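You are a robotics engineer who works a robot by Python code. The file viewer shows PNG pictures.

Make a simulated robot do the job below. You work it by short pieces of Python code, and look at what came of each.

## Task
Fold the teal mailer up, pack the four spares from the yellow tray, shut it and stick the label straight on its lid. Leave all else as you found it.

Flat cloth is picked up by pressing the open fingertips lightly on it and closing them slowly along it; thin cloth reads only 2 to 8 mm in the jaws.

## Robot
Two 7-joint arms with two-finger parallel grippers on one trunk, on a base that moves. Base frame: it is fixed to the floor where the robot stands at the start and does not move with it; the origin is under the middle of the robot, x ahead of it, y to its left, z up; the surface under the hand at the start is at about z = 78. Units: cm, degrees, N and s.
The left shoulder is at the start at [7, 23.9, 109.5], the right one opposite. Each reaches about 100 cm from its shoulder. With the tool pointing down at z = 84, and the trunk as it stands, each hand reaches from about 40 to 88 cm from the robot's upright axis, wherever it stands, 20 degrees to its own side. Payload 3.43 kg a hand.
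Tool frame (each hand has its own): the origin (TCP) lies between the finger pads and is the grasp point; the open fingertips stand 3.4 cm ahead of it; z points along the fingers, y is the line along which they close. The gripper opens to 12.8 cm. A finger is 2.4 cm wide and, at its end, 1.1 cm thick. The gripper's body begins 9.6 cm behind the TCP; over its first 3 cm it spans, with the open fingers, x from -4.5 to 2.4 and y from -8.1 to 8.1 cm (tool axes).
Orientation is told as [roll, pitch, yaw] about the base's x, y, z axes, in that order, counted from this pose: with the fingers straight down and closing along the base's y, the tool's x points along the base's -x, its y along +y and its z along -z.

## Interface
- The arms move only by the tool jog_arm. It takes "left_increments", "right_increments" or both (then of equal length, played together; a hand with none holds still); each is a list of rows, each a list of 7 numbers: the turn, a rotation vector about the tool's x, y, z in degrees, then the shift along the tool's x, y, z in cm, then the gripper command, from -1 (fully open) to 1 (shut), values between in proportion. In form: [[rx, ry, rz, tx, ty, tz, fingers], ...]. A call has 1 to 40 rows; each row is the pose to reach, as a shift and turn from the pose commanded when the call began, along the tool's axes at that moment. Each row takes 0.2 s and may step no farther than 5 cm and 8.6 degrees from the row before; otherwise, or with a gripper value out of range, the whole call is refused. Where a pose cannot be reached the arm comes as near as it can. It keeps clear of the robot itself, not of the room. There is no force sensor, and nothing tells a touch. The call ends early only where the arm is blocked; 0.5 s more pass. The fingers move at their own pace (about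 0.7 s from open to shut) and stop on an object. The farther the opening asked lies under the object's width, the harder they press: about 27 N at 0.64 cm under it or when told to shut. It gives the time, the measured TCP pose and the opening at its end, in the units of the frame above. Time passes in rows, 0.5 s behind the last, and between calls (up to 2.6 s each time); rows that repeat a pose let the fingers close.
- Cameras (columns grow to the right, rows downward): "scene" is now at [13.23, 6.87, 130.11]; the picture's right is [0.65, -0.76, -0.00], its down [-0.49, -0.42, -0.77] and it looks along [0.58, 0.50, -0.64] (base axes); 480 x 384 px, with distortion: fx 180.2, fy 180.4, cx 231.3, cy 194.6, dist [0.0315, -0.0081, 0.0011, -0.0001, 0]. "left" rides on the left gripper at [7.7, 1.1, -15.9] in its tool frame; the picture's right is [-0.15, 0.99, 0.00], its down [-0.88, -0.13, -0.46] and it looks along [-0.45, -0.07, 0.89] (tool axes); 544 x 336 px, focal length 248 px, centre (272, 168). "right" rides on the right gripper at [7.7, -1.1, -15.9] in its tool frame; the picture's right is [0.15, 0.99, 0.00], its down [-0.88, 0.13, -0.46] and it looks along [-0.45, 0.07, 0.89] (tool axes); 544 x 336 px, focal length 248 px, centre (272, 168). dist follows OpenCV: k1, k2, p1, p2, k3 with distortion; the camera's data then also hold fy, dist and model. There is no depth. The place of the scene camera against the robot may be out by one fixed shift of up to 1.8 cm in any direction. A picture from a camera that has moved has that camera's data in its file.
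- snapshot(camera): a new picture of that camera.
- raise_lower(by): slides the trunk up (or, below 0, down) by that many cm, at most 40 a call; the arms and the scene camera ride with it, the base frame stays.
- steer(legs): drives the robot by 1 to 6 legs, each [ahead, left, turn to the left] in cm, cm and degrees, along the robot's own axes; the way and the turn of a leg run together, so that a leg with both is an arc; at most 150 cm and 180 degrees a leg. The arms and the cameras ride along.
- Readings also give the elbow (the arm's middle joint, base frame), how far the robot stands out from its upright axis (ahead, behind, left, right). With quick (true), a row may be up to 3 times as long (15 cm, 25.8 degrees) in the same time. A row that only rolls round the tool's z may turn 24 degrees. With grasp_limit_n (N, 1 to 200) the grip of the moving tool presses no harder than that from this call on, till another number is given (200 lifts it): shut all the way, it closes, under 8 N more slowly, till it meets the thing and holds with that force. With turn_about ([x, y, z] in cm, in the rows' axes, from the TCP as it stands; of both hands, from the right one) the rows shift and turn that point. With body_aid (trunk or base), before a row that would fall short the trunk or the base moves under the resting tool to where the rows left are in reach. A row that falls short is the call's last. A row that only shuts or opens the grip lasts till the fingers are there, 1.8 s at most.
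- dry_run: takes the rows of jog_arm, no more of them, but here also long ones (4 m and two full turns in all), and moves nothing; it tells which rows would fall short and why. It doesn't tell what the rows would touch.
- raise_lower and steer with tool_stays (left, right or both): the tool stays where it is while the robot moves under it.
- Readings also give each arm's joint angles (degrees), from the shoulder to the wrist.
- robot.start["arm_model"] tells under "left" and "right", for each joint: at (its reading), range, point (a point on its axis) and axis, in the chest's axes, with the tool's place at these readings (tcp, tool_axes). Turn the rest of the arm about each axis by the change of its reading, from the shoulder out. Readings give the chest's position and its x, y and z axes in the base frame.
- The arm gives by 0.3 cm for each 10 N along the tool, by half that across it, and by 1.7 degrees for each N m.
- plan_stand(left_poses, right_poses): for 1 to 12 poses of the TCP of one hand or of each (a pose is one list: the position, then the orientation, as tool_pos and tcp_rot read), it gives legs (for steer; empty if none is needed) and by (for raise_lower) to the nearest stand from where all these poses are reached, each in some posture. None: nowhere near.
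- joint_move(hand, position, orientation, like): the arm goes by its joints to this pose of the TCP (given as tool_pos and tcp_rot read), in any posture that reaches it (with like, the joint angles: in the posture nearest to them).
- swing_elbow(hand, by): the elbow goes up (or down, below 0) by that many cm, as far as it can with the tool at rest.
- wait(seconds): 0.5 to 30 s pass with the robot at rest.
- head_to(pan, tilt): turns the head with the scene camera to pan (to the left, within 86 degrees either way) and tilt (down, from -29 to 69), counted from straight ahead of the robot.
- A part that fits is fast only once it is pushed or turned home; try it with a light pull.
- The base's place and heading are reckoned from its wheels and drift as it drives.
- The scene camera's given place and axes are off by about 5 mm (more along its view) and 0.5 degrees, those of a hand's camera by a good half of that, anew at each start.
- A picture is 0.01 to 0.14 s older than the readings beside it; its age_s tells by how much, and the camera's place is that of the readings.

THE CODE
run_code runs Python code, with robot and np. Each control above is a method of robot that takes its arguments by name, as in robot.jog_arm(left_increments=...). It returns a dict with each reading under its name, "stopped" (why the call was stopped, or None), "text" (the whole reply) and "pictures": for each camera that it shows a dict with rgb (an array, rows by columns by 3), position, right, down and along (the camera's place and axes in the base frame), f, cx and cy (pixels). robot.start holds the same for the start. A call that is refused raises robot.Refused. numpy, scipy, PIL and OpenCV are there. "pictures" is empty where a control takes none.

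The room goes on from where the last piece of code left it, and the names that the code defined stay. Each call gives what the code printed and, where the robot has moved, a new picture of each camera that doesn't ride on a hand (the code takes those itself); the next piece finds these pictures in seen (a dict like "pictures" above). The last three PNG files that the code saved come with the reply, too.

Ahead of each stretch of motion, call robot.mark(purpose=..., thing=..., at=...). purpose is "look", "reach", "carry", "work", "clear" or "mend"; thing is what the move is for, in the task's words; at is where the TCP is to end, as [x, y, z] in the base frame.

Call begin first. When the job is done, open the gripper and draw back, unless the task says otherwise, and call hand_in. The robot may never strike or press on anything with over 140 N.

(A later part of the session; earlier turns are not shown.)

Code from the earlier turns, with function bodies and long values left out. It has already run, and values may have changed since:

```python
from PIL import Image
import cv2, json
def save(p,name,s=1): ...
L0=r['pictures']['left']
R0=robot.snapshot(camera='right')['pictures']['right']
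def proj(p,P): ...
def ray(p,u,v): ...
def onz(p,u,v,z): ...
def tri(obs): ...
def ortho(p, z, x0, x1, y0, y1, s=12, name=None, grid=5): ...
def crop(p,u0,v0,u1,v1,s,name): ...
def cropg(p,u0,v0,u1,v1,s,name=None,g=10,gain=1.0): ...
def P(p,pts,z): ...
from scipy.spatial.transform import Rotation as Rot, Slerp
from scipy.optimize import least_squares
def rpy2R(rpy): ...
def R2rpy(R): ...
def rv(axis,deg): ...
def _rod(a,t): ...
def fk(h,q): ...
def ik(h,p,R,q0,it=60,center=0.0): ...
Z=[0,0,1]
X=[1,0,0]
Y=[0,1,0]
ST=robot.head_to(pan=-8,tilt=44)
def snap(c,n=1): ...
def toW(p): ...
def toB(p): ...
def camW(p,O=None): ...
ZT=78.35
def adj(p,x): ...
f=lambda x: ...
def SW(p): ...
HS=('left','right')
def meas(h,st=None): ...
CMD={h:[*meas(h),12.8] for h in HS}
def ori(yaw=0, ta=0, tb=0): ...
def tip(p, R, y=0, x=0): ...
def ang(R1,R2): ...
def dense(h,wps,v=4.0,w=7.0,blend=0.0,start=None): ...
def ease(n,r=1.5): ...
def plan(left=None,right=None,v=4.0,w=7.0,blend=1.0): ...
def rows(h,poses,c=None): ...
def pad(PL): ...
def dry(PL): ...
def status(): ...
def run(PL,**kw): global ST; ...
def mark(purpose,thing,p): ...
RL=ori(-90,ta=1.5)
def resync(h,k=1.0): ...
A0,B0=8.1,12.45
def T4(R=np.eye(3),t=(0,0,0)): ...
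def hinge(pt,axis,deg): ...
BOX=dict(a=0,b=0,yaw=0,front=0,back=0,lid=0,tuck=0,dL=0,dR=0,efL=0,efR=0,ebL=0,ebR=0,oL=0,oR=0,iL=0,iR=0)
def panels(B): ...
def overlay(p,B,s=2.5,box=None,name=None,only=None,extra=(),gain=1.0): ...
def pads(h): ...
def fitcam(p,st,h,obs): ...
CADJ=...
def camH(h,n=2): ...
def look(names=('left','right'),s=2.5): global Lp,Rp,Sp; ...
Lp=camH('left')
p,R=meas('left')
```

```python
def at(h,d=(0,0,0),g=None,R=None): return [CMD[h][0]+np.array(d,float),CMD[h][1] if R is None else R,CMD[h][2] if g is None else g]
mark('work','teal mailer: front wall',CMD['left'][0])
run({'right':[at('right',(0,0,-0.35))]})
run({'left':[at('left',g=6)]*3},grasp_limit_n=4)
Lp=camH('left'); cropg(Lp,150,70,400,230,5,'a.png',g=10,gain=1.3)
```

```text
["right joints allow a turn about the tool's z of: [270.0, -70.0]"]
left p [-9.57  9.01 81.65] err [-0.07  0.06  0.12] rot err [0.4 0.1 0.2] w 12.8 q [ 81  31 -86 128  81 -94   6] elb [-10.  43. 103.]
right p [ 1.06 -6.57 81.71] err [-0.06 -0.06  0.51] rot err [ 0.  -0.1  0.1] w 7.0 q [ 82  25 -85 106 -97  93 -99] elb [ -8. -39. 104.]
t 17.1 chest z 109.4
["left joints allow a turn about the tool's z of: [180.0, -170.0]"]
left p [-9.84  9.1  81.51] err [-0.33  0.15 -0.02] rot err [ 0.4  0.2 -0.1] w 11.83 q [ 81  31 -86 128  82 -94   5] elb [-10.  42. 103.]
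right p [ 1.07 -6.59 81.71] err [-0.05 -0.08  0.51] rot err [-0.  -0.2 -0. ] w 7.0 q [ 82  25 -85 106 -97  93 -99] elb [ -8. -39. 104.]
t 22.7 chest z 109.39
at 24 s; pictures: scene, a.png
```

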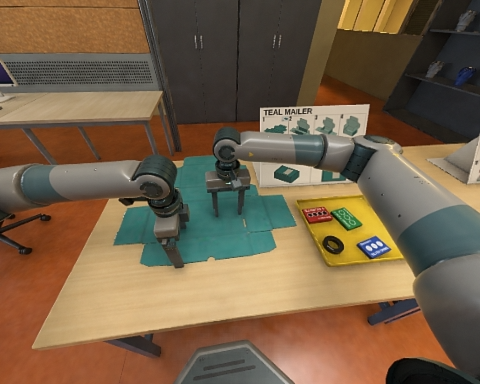

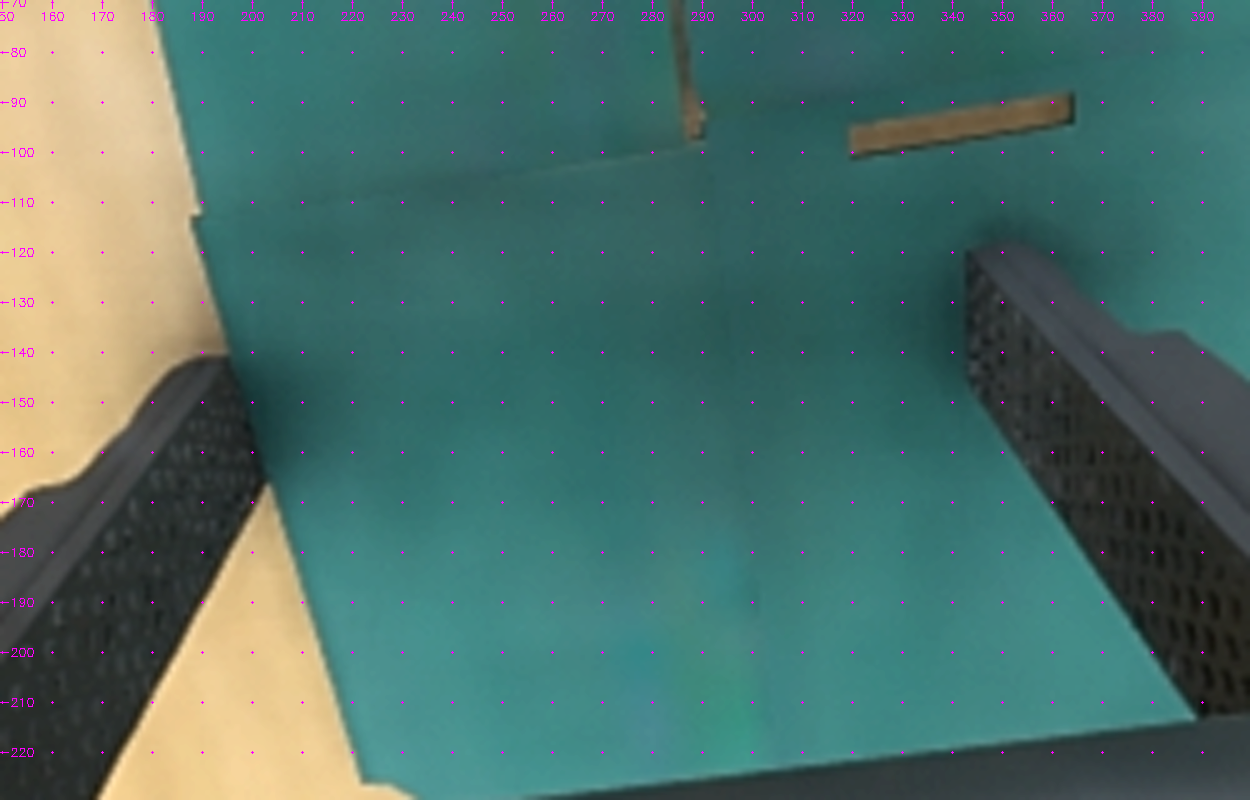

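```python
run({'left':[at('left',(da,0,dz)) for da,dz in ((0,0.2),(0,0.6),(0.05,1.2),(0.1,2.0),(0.2,2.8),(0.35,3.5),(0.45,4.0))]})
look()
```

```text
["left joints allow a turn about the tool's z of: [170.0, -170.0]"]
left p [-8.95  9.22 85.41] err [ 0.1   0.26 -0.12] rot err [ 0.3 -0.1 -0.2] w 9.6 q [ 84  31 -84 127  86 -96   5] elb [-10.  43. 106.]
right p [ 1.1  -6.6  81.71] err [-0.02 -0.09  0.51] rot err [-0.  -0.2 -0. ] w 7.0 q [ 82  25 -85 106 -97  93 -99] elb [ -8. -39. 104.]
t 27.5 chest z 109.36
at 29 s; pictures: scene, l.png, r.png
```

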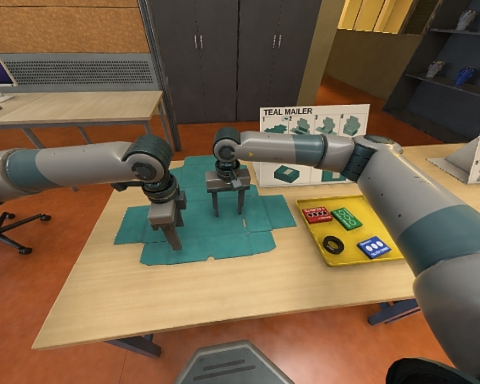

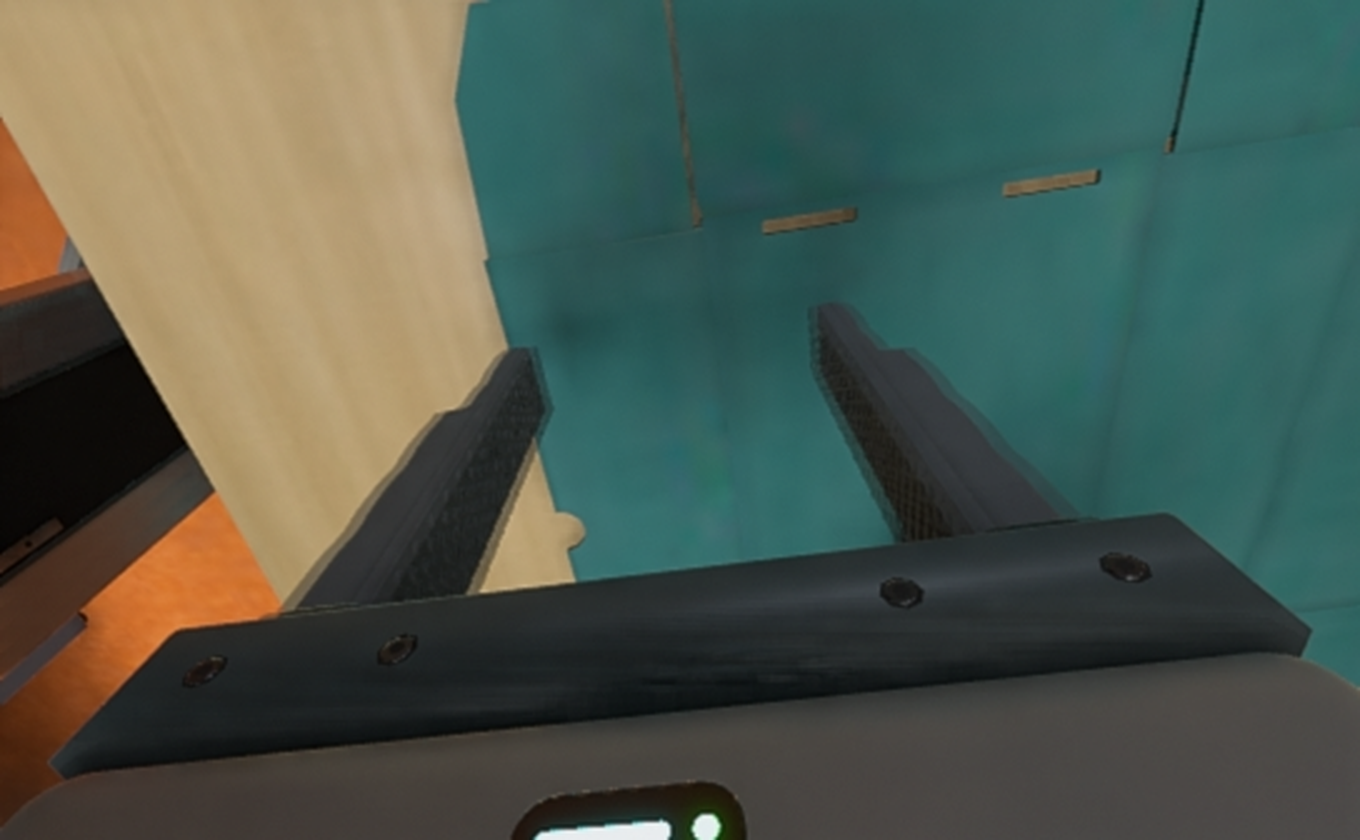

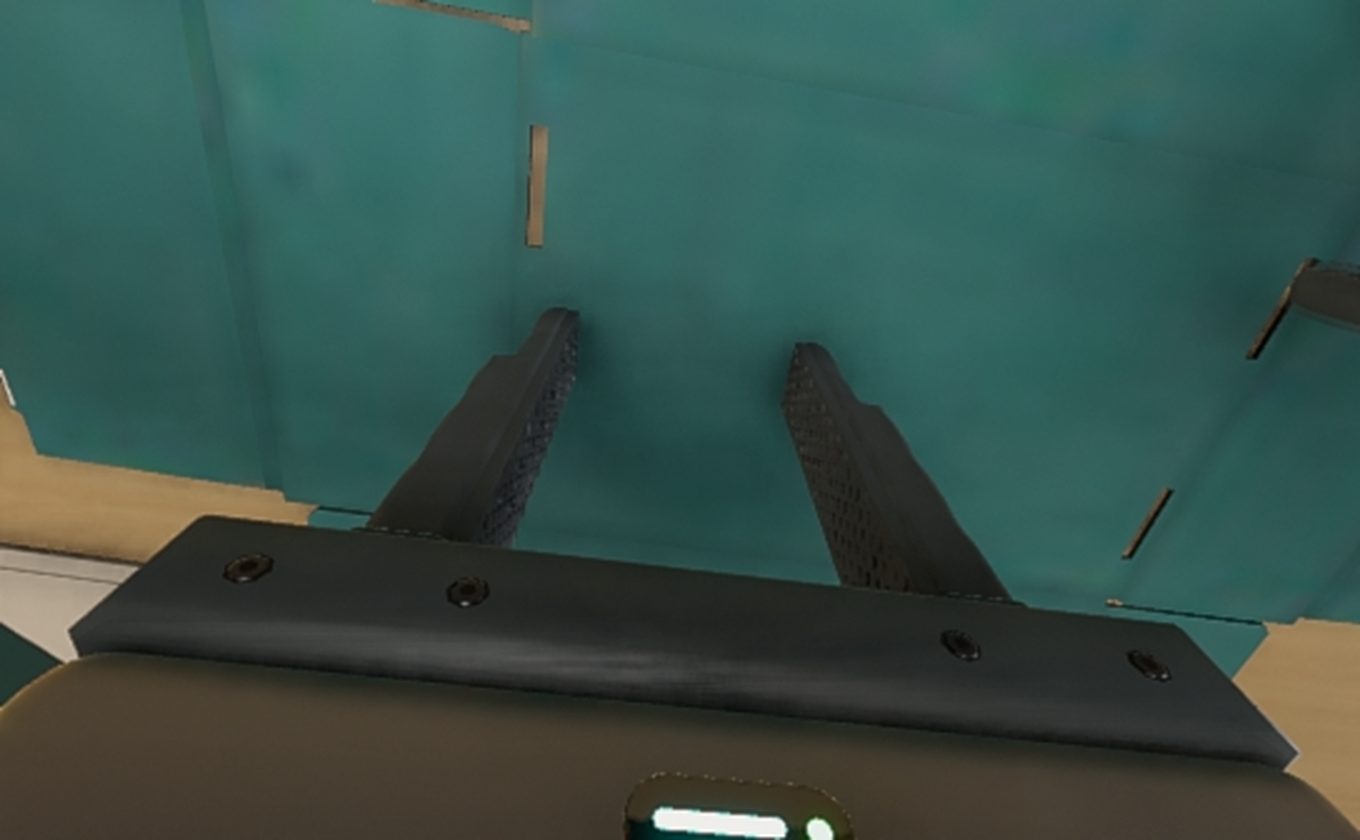

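```python
look(()); Lp=camH('left',3); Rp=camH('right',3)
a=cropg(Lp,265,50,480,110,6,g=5,gain=1.5); b=cropg(Lp,175,90,250,240,6,g=5,gain=1.2); Image.fromarray(a).save('a.png'); Image.fromarray(b).save('b.png')
a=cropg(Rp,195,0,235,110,8,g=5,gain=1.5); b=cropg(Rp,435,90,544,250,6,g=5,gain=1.5)
im=np.zeros((960,a.shape[1]+b.shape[1],3),np.uint8); im[:a.shape[0],:a.shape[1]]=a; im[:,a.shape[1]:]=b; Image.fromarray(im).save('c.png')
```

```text
at 29 s; pictures: a.png, b.png, c.png
```

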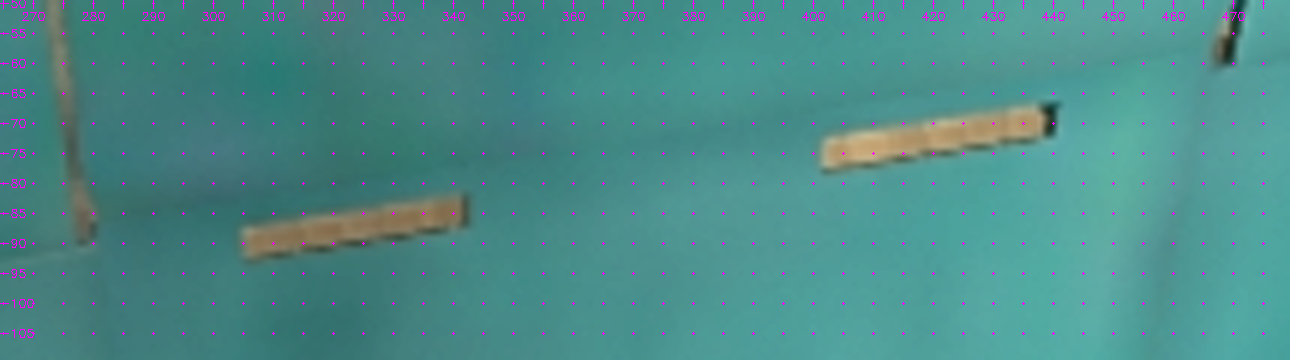

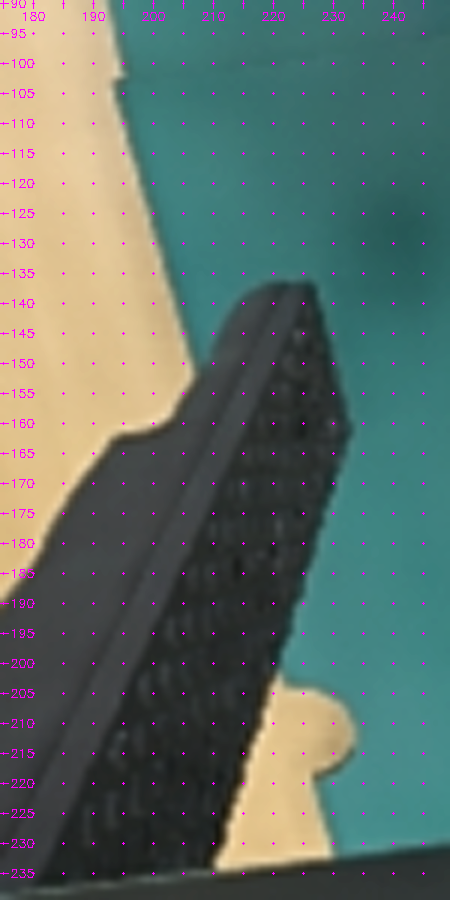

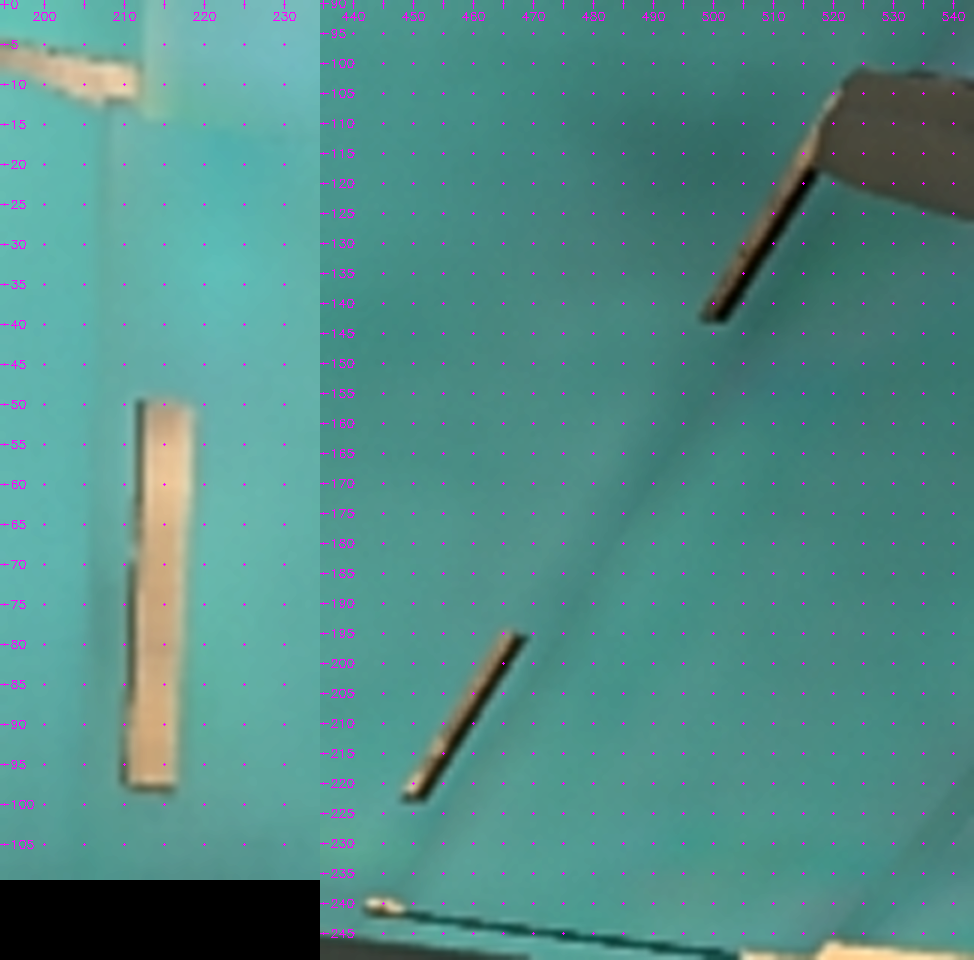

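```python
def frames(B):
    F={};M0=T4(rv(Z,B['yaw']),(B['a'],B['b'],ZT+B.get('dz',0)))@hinge((0,0,0),Y,B.get('pitch',0))@hinge((0,0,0),X,B.get('roll',0))
    F['base']=M0;F['front']=M0@hinge((-A0,0,0),Y,B['front']);F['back']=M0@hinge((A0,0,0),Y,-B['back'])
    F['lid']=F['back']@hinge((16.3,0,0),Y,-B['lid']);F['tuck']=F['lid']@hinge((32.2,0,0),Y,-B['tuck'])
    for s,k in ((1,'L'),(-1,'R')):
        F['ef'+k]=F['front']@hinge((0,s*12.2,0),X,s*B['ef'+k]);F['eb'+k]=F['back']@hinge((0,s*12.2,0),X,s*B['eb'+k])
        F['d'+k]=F['lid']@hinge((0,s*11.2,0),X,s*B['d'+k]);F['o'+k]=M0@hinge((0,s*B0,0),X,s*B['o'+k])
        F['i'+k]=F['o'+k]@hinge((0,s*20.65,0),X,s*B['i'+k]/2)@hinge((0,s*21.2,0),X,s*B['i'+k]/2)
    return F
def pt(B,n,a,b,z=0): return (frames(B)[n]@np.array([a,b,z,1.]))[:3]
def fit(obs,keys,B=None):
    B=dict(B or BOX)
    def f(x):
        B.update(dict(zip(keys,map(float,x))));F=frames(B)
        return np.concatenate([proj(p,(F[n]@np.array([a,b,0,1.]))[:3])-[u,v] for p,n,a,b,u,v in obs])
    s=least_squares(f,[B.get(k,0) for k in keys]);r=f(s.x)
    print({k:round(B[k],2) for k in keys},'res',np.round(r,1));return B
oL=[(Lp,'base',-5.95,11.85,304.8,90.2),(Lp,'base',-2.65,11.85,342.3,84.3),(Lp,'base',2.65,11.85,401.3,75.3),(Lp,'base',5.95,11.85,440.5,69.3),(Lp,'base',-8.3,12.2,278.6,90),(Lp,'base',8.3,12.2,468.3,60.3)]
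oLf=[(Lp,'front',-16.15,12.2,193.3,102.8),(Lp,'front',-16.15,1.18,221.5,203.3),(Lp,'front',-16.15,-1.18,226.3,218.7)]
oR=[(Rp,'base',-5.95,-11.85,215.2,49.6),(Rp,'base',-2.65,-11.85,213,98.3),(Rp,'base',-8.3,-12.2,211.8,10.3),(Rp,'base',-2.65,11.85,500,143),(Rp,'base',2.65,11.85,467,195),(Rp,'base',5.95,11.85,450,223),(Rp,'base',8.3,12.2,442,240.3)]
fit(oL,['a','b','yaw','dz']);BL=fit(oL+oLf,['a','b','yaw','dz','front']);BR=fit(oR,['a','b','yaw','dz'])
```

```text
{'a': 0.6, 'b': 0.41, 'yaw': -0.52, 'dz': 0.16} res [ 0.2 -0.1 -0.5  0.1  0.7 -0.3 -0.4 -0.2 -0.   0.2  0.1  0.3]
{'a': 0.6, 'b': 0.4, 'yaw': -0.57, 'dz': 0.14, 'front': 0.8} res [ 0.3 -0.2 -0.4 -0.   0.7 -0.3 -0.4 -0.1  0.1  0.   0.1  0.3 -0.2  0.7 -0.1 -0.9 -0.1  0.4]
{'a': 0.66, 'b': 0.16, 'yaw': -0.54, 'dz': 0.04} res [ 0.1  0.6  0.  -0.9 -0.   0.  -0.3 -0.4  0.1  0.3 -0.  -0.2  0.2  0.6]
at 29 s; pictures: none, as the robot has not moved
```

```python
BOX.update(a=0.62,b=0.28,yaw=-0.55)
mark('mend','teal mailer: front wall edge',[-9.5,8.3,81.2])
PL=plan(left=[([-9.6,8.3,83.2],RL,12.8,1.0),([-9.5,8.3,81.15],RL,12.8,0.6)],right=[(CMD['right'][0]+[0,0,-0.3],None,None)],blend=0.5)
run(PL,grasp_limit_n=200)
Lp=camH('left'); cropg(Lp,150,70,400,230,5,'a.png',g=10,gain=1.3)
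```

```text
["left joints allow a turn about the tool's z of: [180.0, -170.0]", "right joints allow a turn about the tool's z of: [270.0, -70.0]"]
left p [-9.64  8.45 81.55] err [-0.14  0.15  0.4 ] rot err [-0.   0.3  0. ] w 12.76 q [ 80  30 -86 127  81 -94   6] elb [-10.  42. 103.]
right p [ 1.08 -6.59 81.71] err [-0.04 -0.09  0.81] rot err [-0.  -0.4 -0. ] w 7.0 q [ 82  25 -85 106 -98  93 -99] elb [ -8. -39. 104.]
t 31.1 chest z 109.54
at 31 s; pictures: scene, a.png
```

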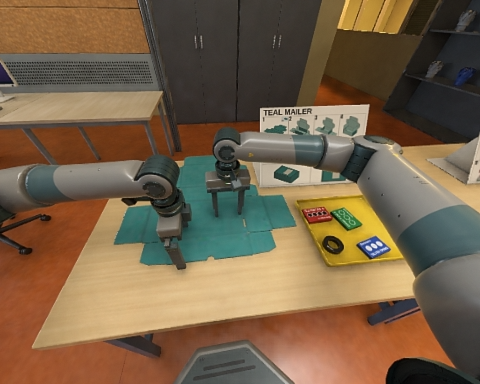

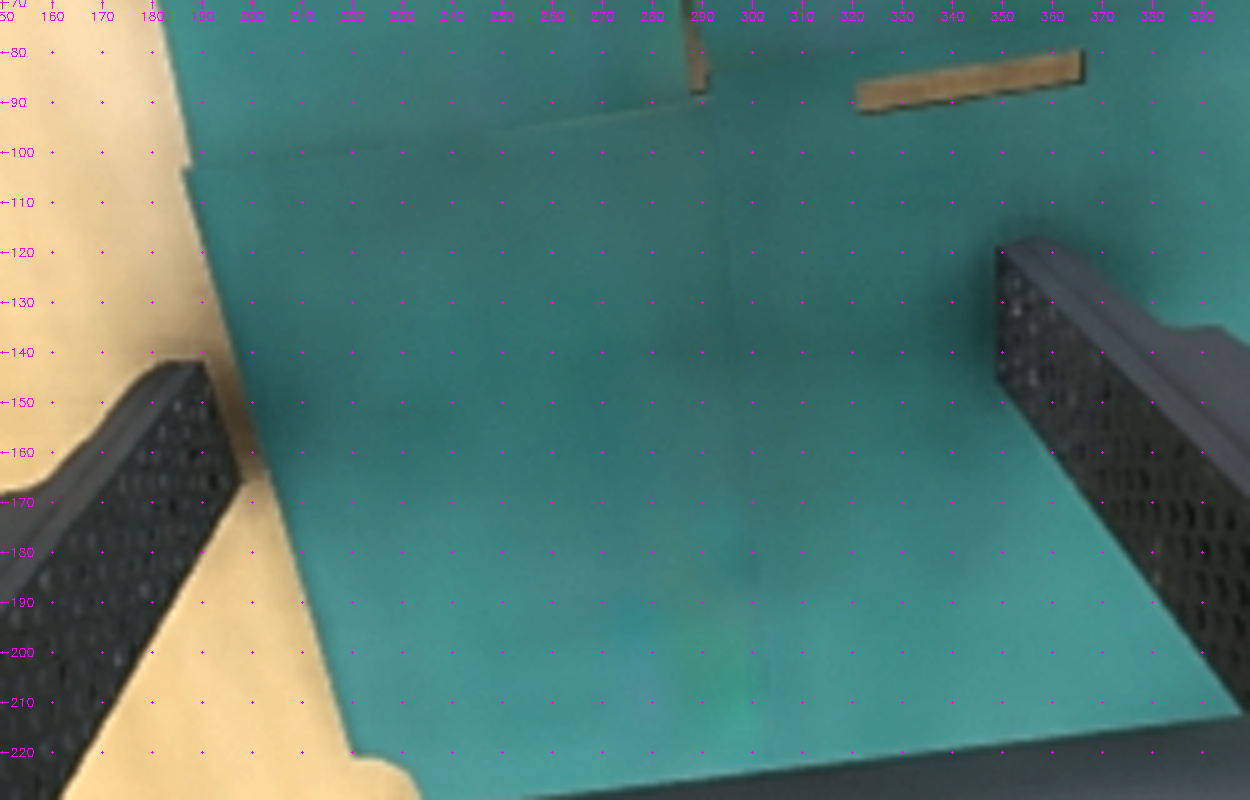

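```python
def scoop_front(th,r,ta,b=8.3,g=12.8,ha=-7.45,hz=77.98):
    R=ori(-90,ta=ta); P_=np.array([ha-r*np.cos(np.radians(th)),b,hz+r*np.sin(np.radians(th))])
    return [P_-R@np.array([0,-g/2,3.3]),R,g]
PL={'left':[scoop_front(*x) for x in ((0,7.9,1.5),(0,7.55,1.5),(4,7.5,2.5),(12,7.45,6),(21,7.4,11),(30,7.35,15),(37,7.35,18))]}
for q in PL['left']: print(q[0])
mark('work','teal mailer: front wall',PL['left'][-1][0])
if 'every row' in dry(PL)['text']:
    run(PL); look(('left',))
```

```text
[-9.04  8.3  81.45]
[-8.69  8.3  81.45]
[-8.68  8.3  82.08]
[-8.72  8.3  83.48]
[-8.71  8.3  85.09]
[-8.49  8.3  86.5 ]
[-8.25  8.3  87.52]
7 rows; every row is in reach
["left joints allow a turn about the tool's z of: [190.0, -160.0]"]
left p [-8.57  8.5  87.38] err [-0.31  0.2  -0.14] rot err [ 0.5  0.9 -0.5] w 12.8 q [  87   29  -85  136   74 -100   14] elb [ -9.  41. 107.]
right p [ 1.01 -6.68 81.74] err [-0.11 -0.17  0.84] rot err [-0.  -0.5 -0. ] w 7.0 q [ 82  25 -85 106 -98  93 -99] elb [ -8. -40. 104.]
t 33.0 chest z 109.5
at 33 s; pictures: scene, l.png
```

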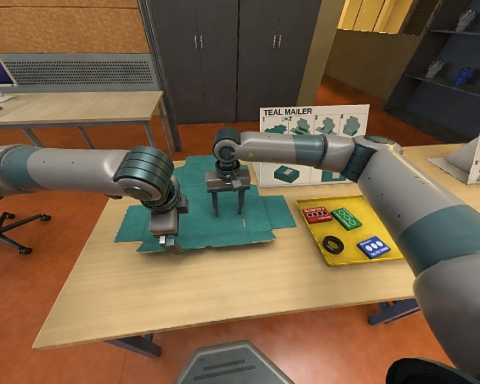

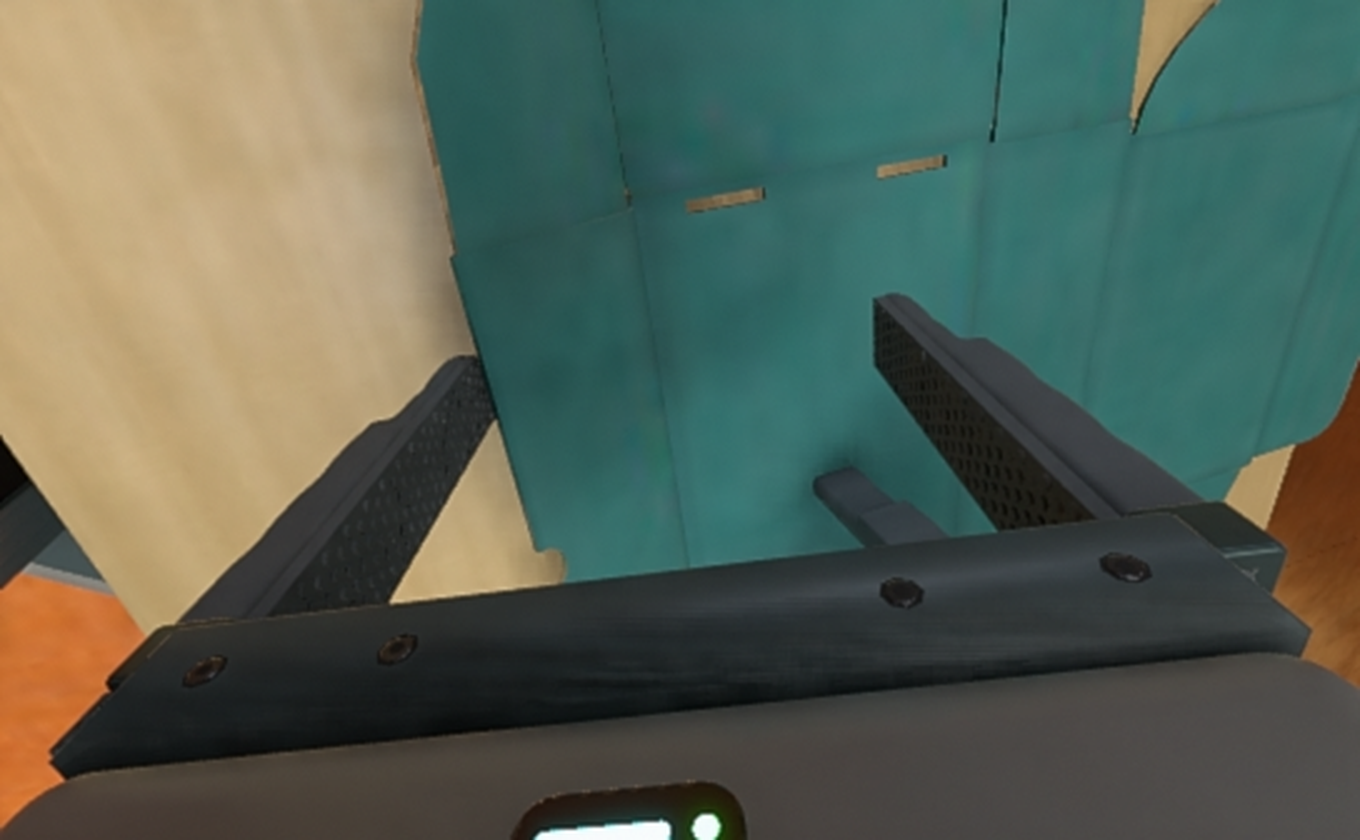

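```python
seq=((50,7.25,17),(64,7.0,14),(78,6.7,9),(92,6.4,4),(104,6.3,0),(114,6.3,0),(120,6.3,0),(112,6.4,0),(92,6.6,0),(72,6.8,0),(62,7.0,0))
PL={'left':[scoop_front(*x,ha=-7.2,hz=78.1) for x in seq]}
mark('work','teal mailer: front wall',PL['left'][6][0])
if 'every row' in dry(PL)['text']:
    run(PL); look()
```

```text
11 rows; every row is in reach
["left joints allow a turn about the tool's z of: [160.0, -170.0]"]
left p [-3.93  8.4  87.58] err [ 0.16  0.1  -0.  ] rot err [ 0.1 -0.3  0.1] w 12.77 q [ 87  29 -83 117  90 -96  -2] elb [-10.  42. 108.]
right p [ 0.99 -6.7  81.74] err [-0.13 -0.2   0.84] rot err [-0.  -0.4 -0.1] w 6.99 q [ 82  25 -85 106 -97  93 -99] elb [ -8. -39. 104.]
t 35.6 chest z 109.06
at 36 s; pictures: scene, l.png, r.png
```

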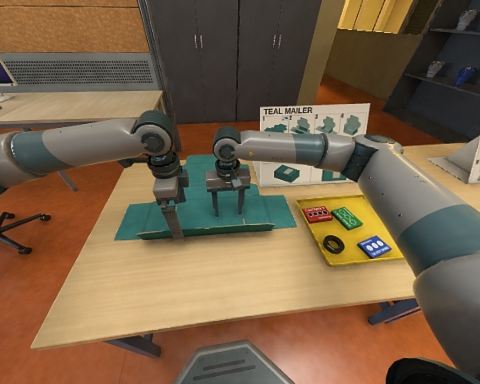

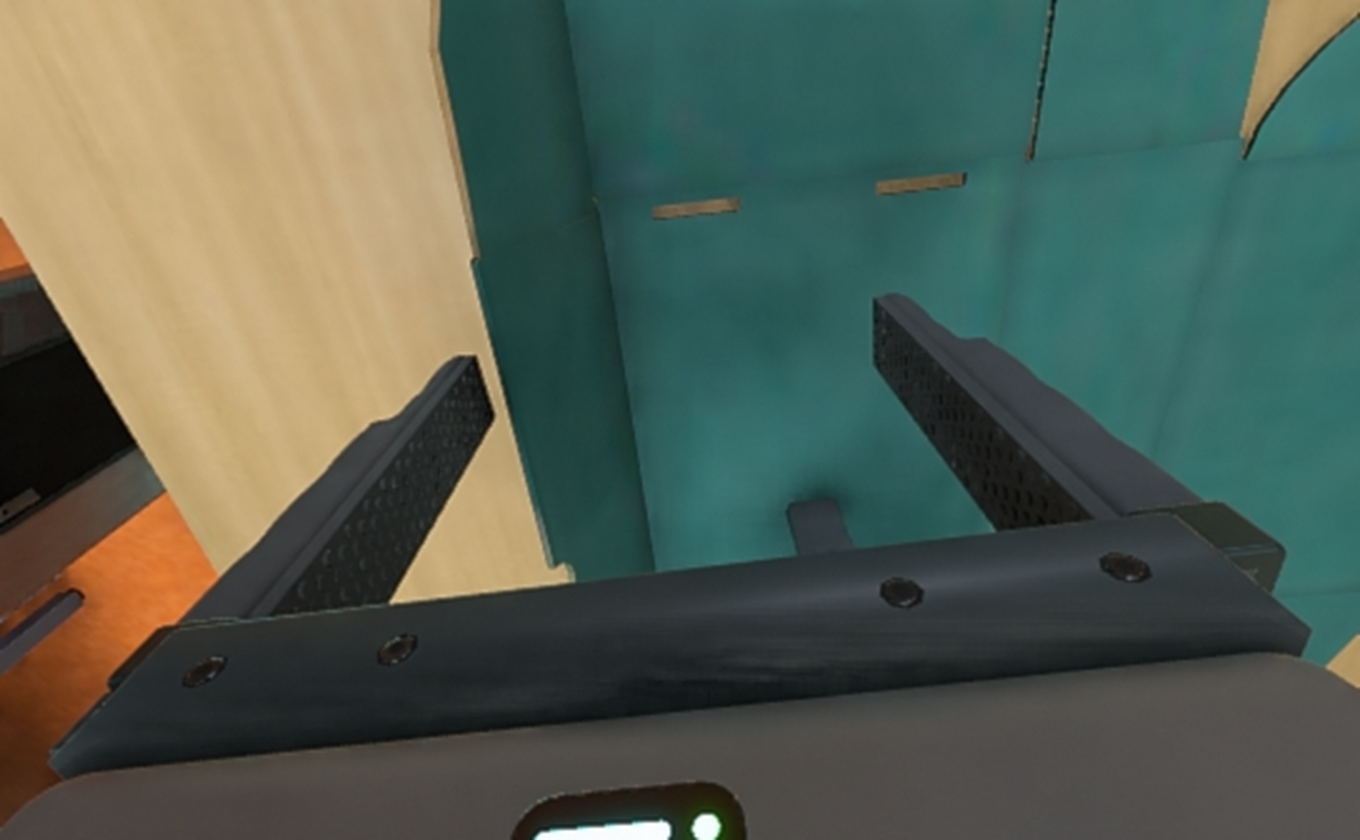

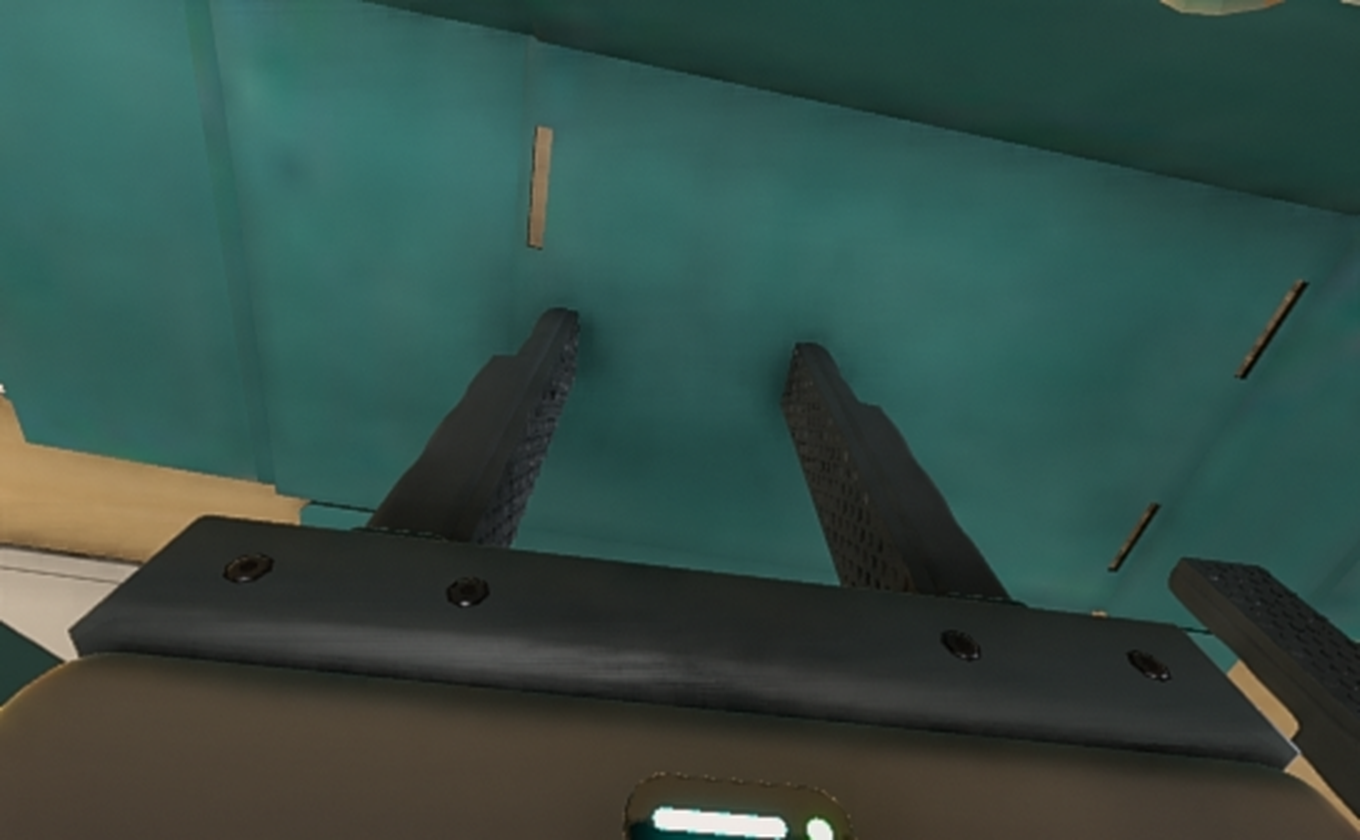

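```python
def O(p,lst,s=2.5,o=(0,0)): return [(p,n,a,b,(x+.5)/s-.5+o[0],(y+.5)/s-.5+o[1]) for n,a,b,x,y in lst]
oL=O(Lp,[('base',-5.95,11.85,653,213),('base',-2.65,11.85,739,204),('base',2.65,11.85,876,189),('base',5.95,11.85,966,178),('base',8.3,12.2,1029,159),('front',-16.15,12.2,476,259),('front',-16.15,1.18,554,565),('efL',-15.6,17.4,440,48)])
oR=O(Rp,[('base',-5.95,-11.85,544,126),('base',-2.65,-11.85,535,248),('base',-5.95,11.85,1302,281),('base',-2.65,11.85,1240,378),('base',2.65,11.85,1154,504),('base',5.95,11.85,1112,571)])
BL=fit(oL,['a','b','yaw','dz','front','efL'],dict(BOX,front=70));BR=fit(oR,['a','b','yaw','dz'])
BOX.update(a=BR['a'],b=BR['b'],yaw=BR['yaw'],front=BL['front'])
overlay(Sp,BOX,6,(105,140,305,270),'a.png')
```

```text
{'a': 1.09, 'b': 0.4, 'yaw': -2.27, 'dz': 0.01, 'front': 71.11, 'efL': 0.7} res [ 0.5 -0.6 -0.1 -0.7  0.4 -0.7 -0.6 -0.2 -0.1  0.7  0.3  0.9 -0.4  0.3 -0.  -0.1]
{'a': 1.05, 'b': 0.05, 'yaw': -2.21, 'dz': -0.05} res [-0.1  0.9 -0.1 -1.1 -0.   0.5 -0.3 -0.3  0.7  0.1 -0.1 -0.1]
at 36 s; pictures: a.png
```

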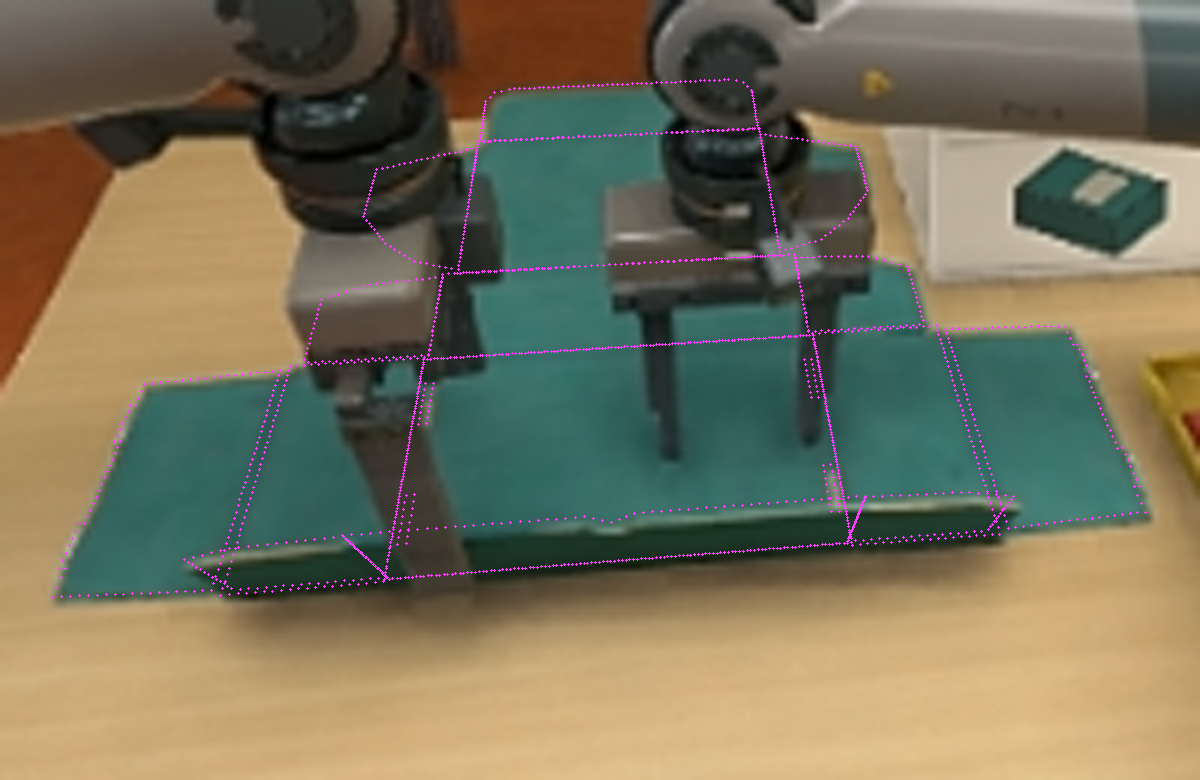

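```python
seq=((80,6.6,0),(102,6.3,0),(120,6.2,0),(132,6.2,0),(138,6.2,0),(138.5,6.2,0),(130,6.3,0),(108,6.5,0),(86,6.6,0),(74,6.9,0))
PL={'left':[scoop_front(*x,ha=-6.72,hz=78.35) for x in seq]}
mark('work','teal mailer: front wall',PL['left'][5][0])
run(PL); look(('left',))
```

```text
["left joints allow a turn about the tool's z of: [160.0, -170.0]"]
left p [-2.25  8.37 88.1 ] err [-0.02  0.07 -0.18] rot err [ 0.1 -0.3  0.1] w 12.77 q [ 87  29 -82 114  90 -97  -5] elb [ -9.  41. 108.]
right p [ 0.99 -6.7  81.74] err [-0.13 -0.2   0.84] rot err [-0.  -0.4 -0. ] w 6.99 q [ 82  25 -85 106 -98  93 -99] elb [ -8. -39. 104.]
t 38.1 chest z 109.64
at 38 s; pictures: scene, l.png
```

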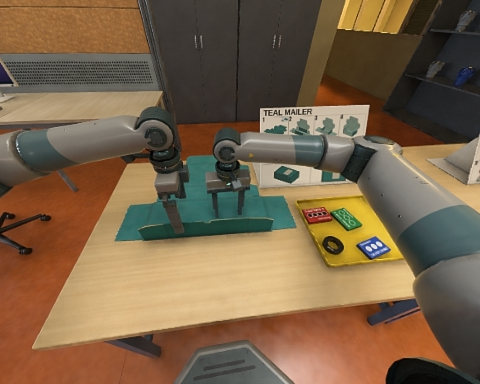

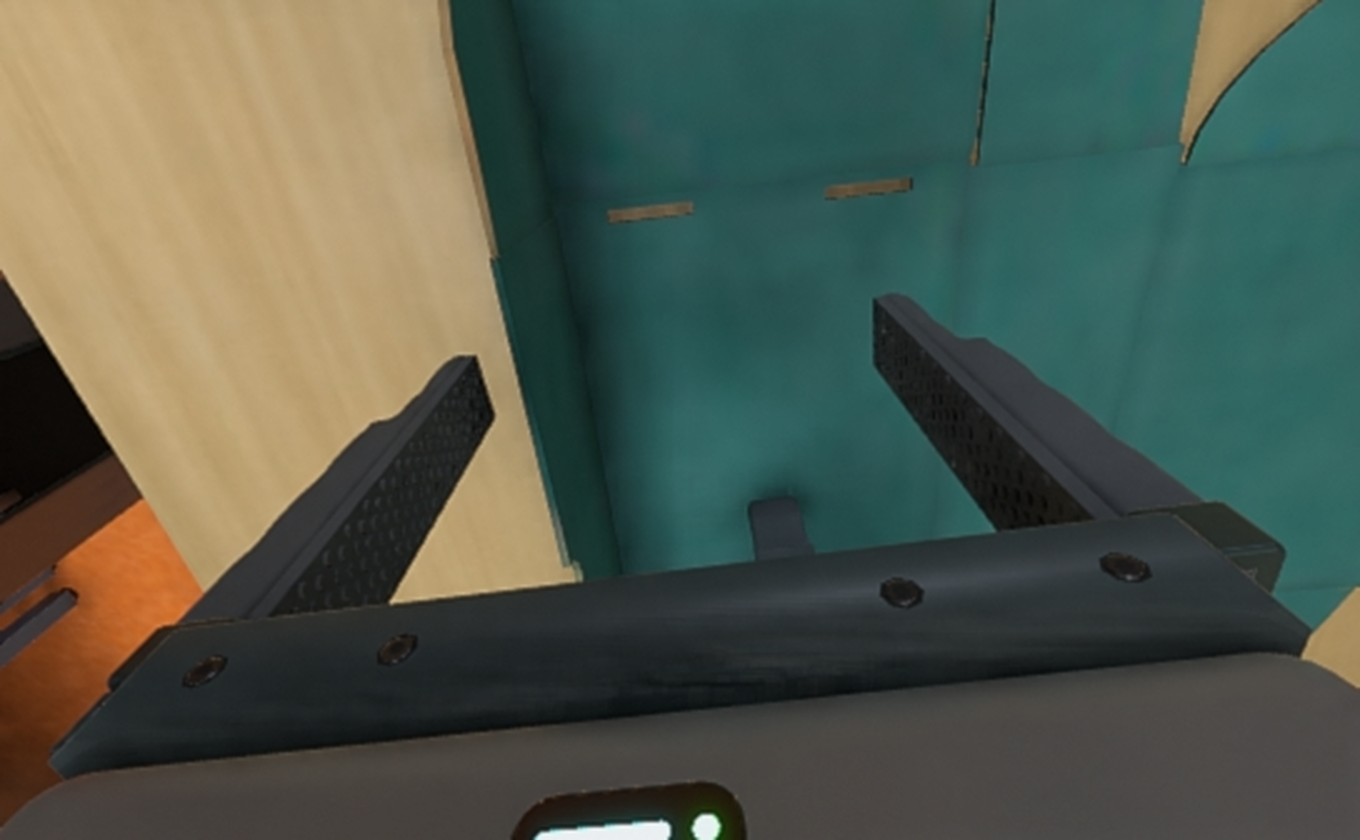

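```python
oL=O(Lp,[('base',-5.95,11.85,608,217),('base',-2.65,11.85,693,208),('base',2.65,11.85,825,193),('base',5.95,11.85,912,184),('base',8.3,12.2,975,164),('front',-16.15,12.2,498,258),('front',-16.15,1.18,569,565),('efL',-15.6,17.4,454,48)])
BL=fit(oL,['a','b','yaw','dz','front','efL'],dict(BOX,front=85)); BOX['front']=BL['front']
print(onz(Lp,1185/2.5,163/2.5,78.3))
```

```text
{'a': 1.07, 'b': 0.36, 'yaw': -2.33, 'dz': 0.2, 'front': 88.73, 'efL': -0.5} res [ 0.3 -0.5 -0.6 -0.5  0.6 -0.4 -0.1 -0.5 -0.3  0.9  0.   0.7  0.1  0.1 -0.  -0.1]
[18.11 11.09 78.3 ]
at 38 s; pictures: none, as the robot has not moved
```

```python
def boxpts(x0,x1,y0,y1,z0,z1,d=0.9):
    xs=np.linspace(x0,x1,max(2,int((x1-x0)/d)+1));ys=np.linspace(y0,y1,max(2,int((y1-y0)/d)+1));zs=np.linspace(z0,z1,max(2,int((z1-z0)/d)+1))
    G=np.stack(np.meshgrid(xs,ys,zs,indexing='ij'),-1); m=np.zeros(G.shape[:3],bool); m[[0,-1]]=1;m[:,[0,-1]]=1;m[:,:,[0,-1]]=1
    return G[m]
def cyl(r,z0,z1): 
    t=np.linspace(0,2*np.pi,24,endpoint=False); return np.array([[r*np.cos(a),r*np.sin(a),z] for z in np.linspace(z0,z1,int(abs(z1-z0))+2) for a in t])
_sph=np.array([[np.cos(a)*np.cos(e),np.sin(a)*np.cos(e),np.sin(e)] for e in np.linspace(-1.4,1.4,11) for a in np.linspace(0,2*np.pi,24,endpoint=False)])
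def handparts(h,g):
    s=1 if h=='left' else -1; w=g/2
    return {'f+':np.vstack([boxpts(-1.2,1.2,w,w+1.1,-1.5,3.4,0.5),boxpts(-1.3,1.3,w,w+1.7,-9.6,-1.5)]),'f-':np.vstack([boxpts(-1.2,1.2,-w-1.1,-w,-1.5,3.4,0.5),boxpts(-1.3,1.3,-w-1.7,-w,-9.6,-1.5)]),
      'body':boxpts(-4.5,2.4,-8.1,8.1,-15,-9.6),'wrist':np.vstack([cyl(4.3,-15,-20),_sph*5.3+[0,0,-23.6]]),'cam':boxpts(4,10,s*1.1-2,s*1.1+2,-19.5,-15.5)}
def handpts(h,pose,parts=None):
    p,R,g=pose; return {k:v@R.T+p for k,v in handparts(h,g).items() if parts is None or k in parts}
def draw(p,sets,s,box,name):
    u0,v0,u1,v1=box; im=cv2.resize(p['rgb'][v0:v1,u0:u1],None,fx=s,fy=s,interpolation=cv2.INTER_CUBIC)
    for q in sets:
        uv=((proj(p,q)-[u0,v0]+.5)*s).astype(np.int32); cv2.polylines(im,[cv2.convexHull(uv)],True,(255,255,0),1)
    Image.fromarray(im).save(name)
draw(Sp,[v for h in HS for v in handpts(h,[*meas(h),ST[h+'_width']]).values()],8,(120,112,270,242),'a.png')
```

```text
at 38 s; pictures: a.png
```

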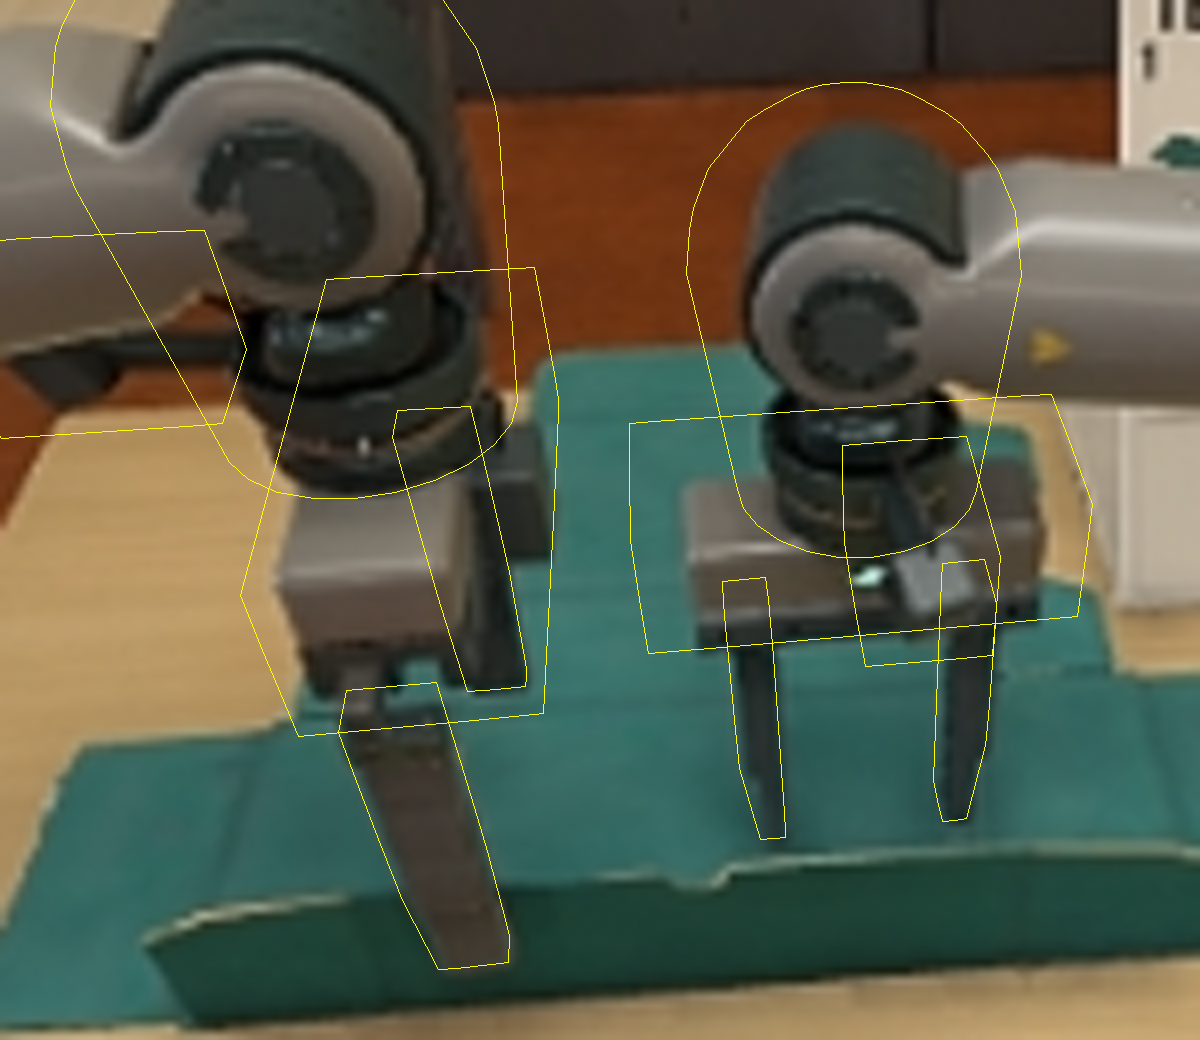

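```python
from scipy.spatial import cKDTree
from matplotlib.path import Path as MPath
```

```text
Traceback (most recent call last):
  File "code27", line 3, in <module>
    from matplotlib.path import Path as MPath
ModuleNotFoundError: No module named 'matplotlib'
at 38 s; pictures: none, as the robot has not moved
```

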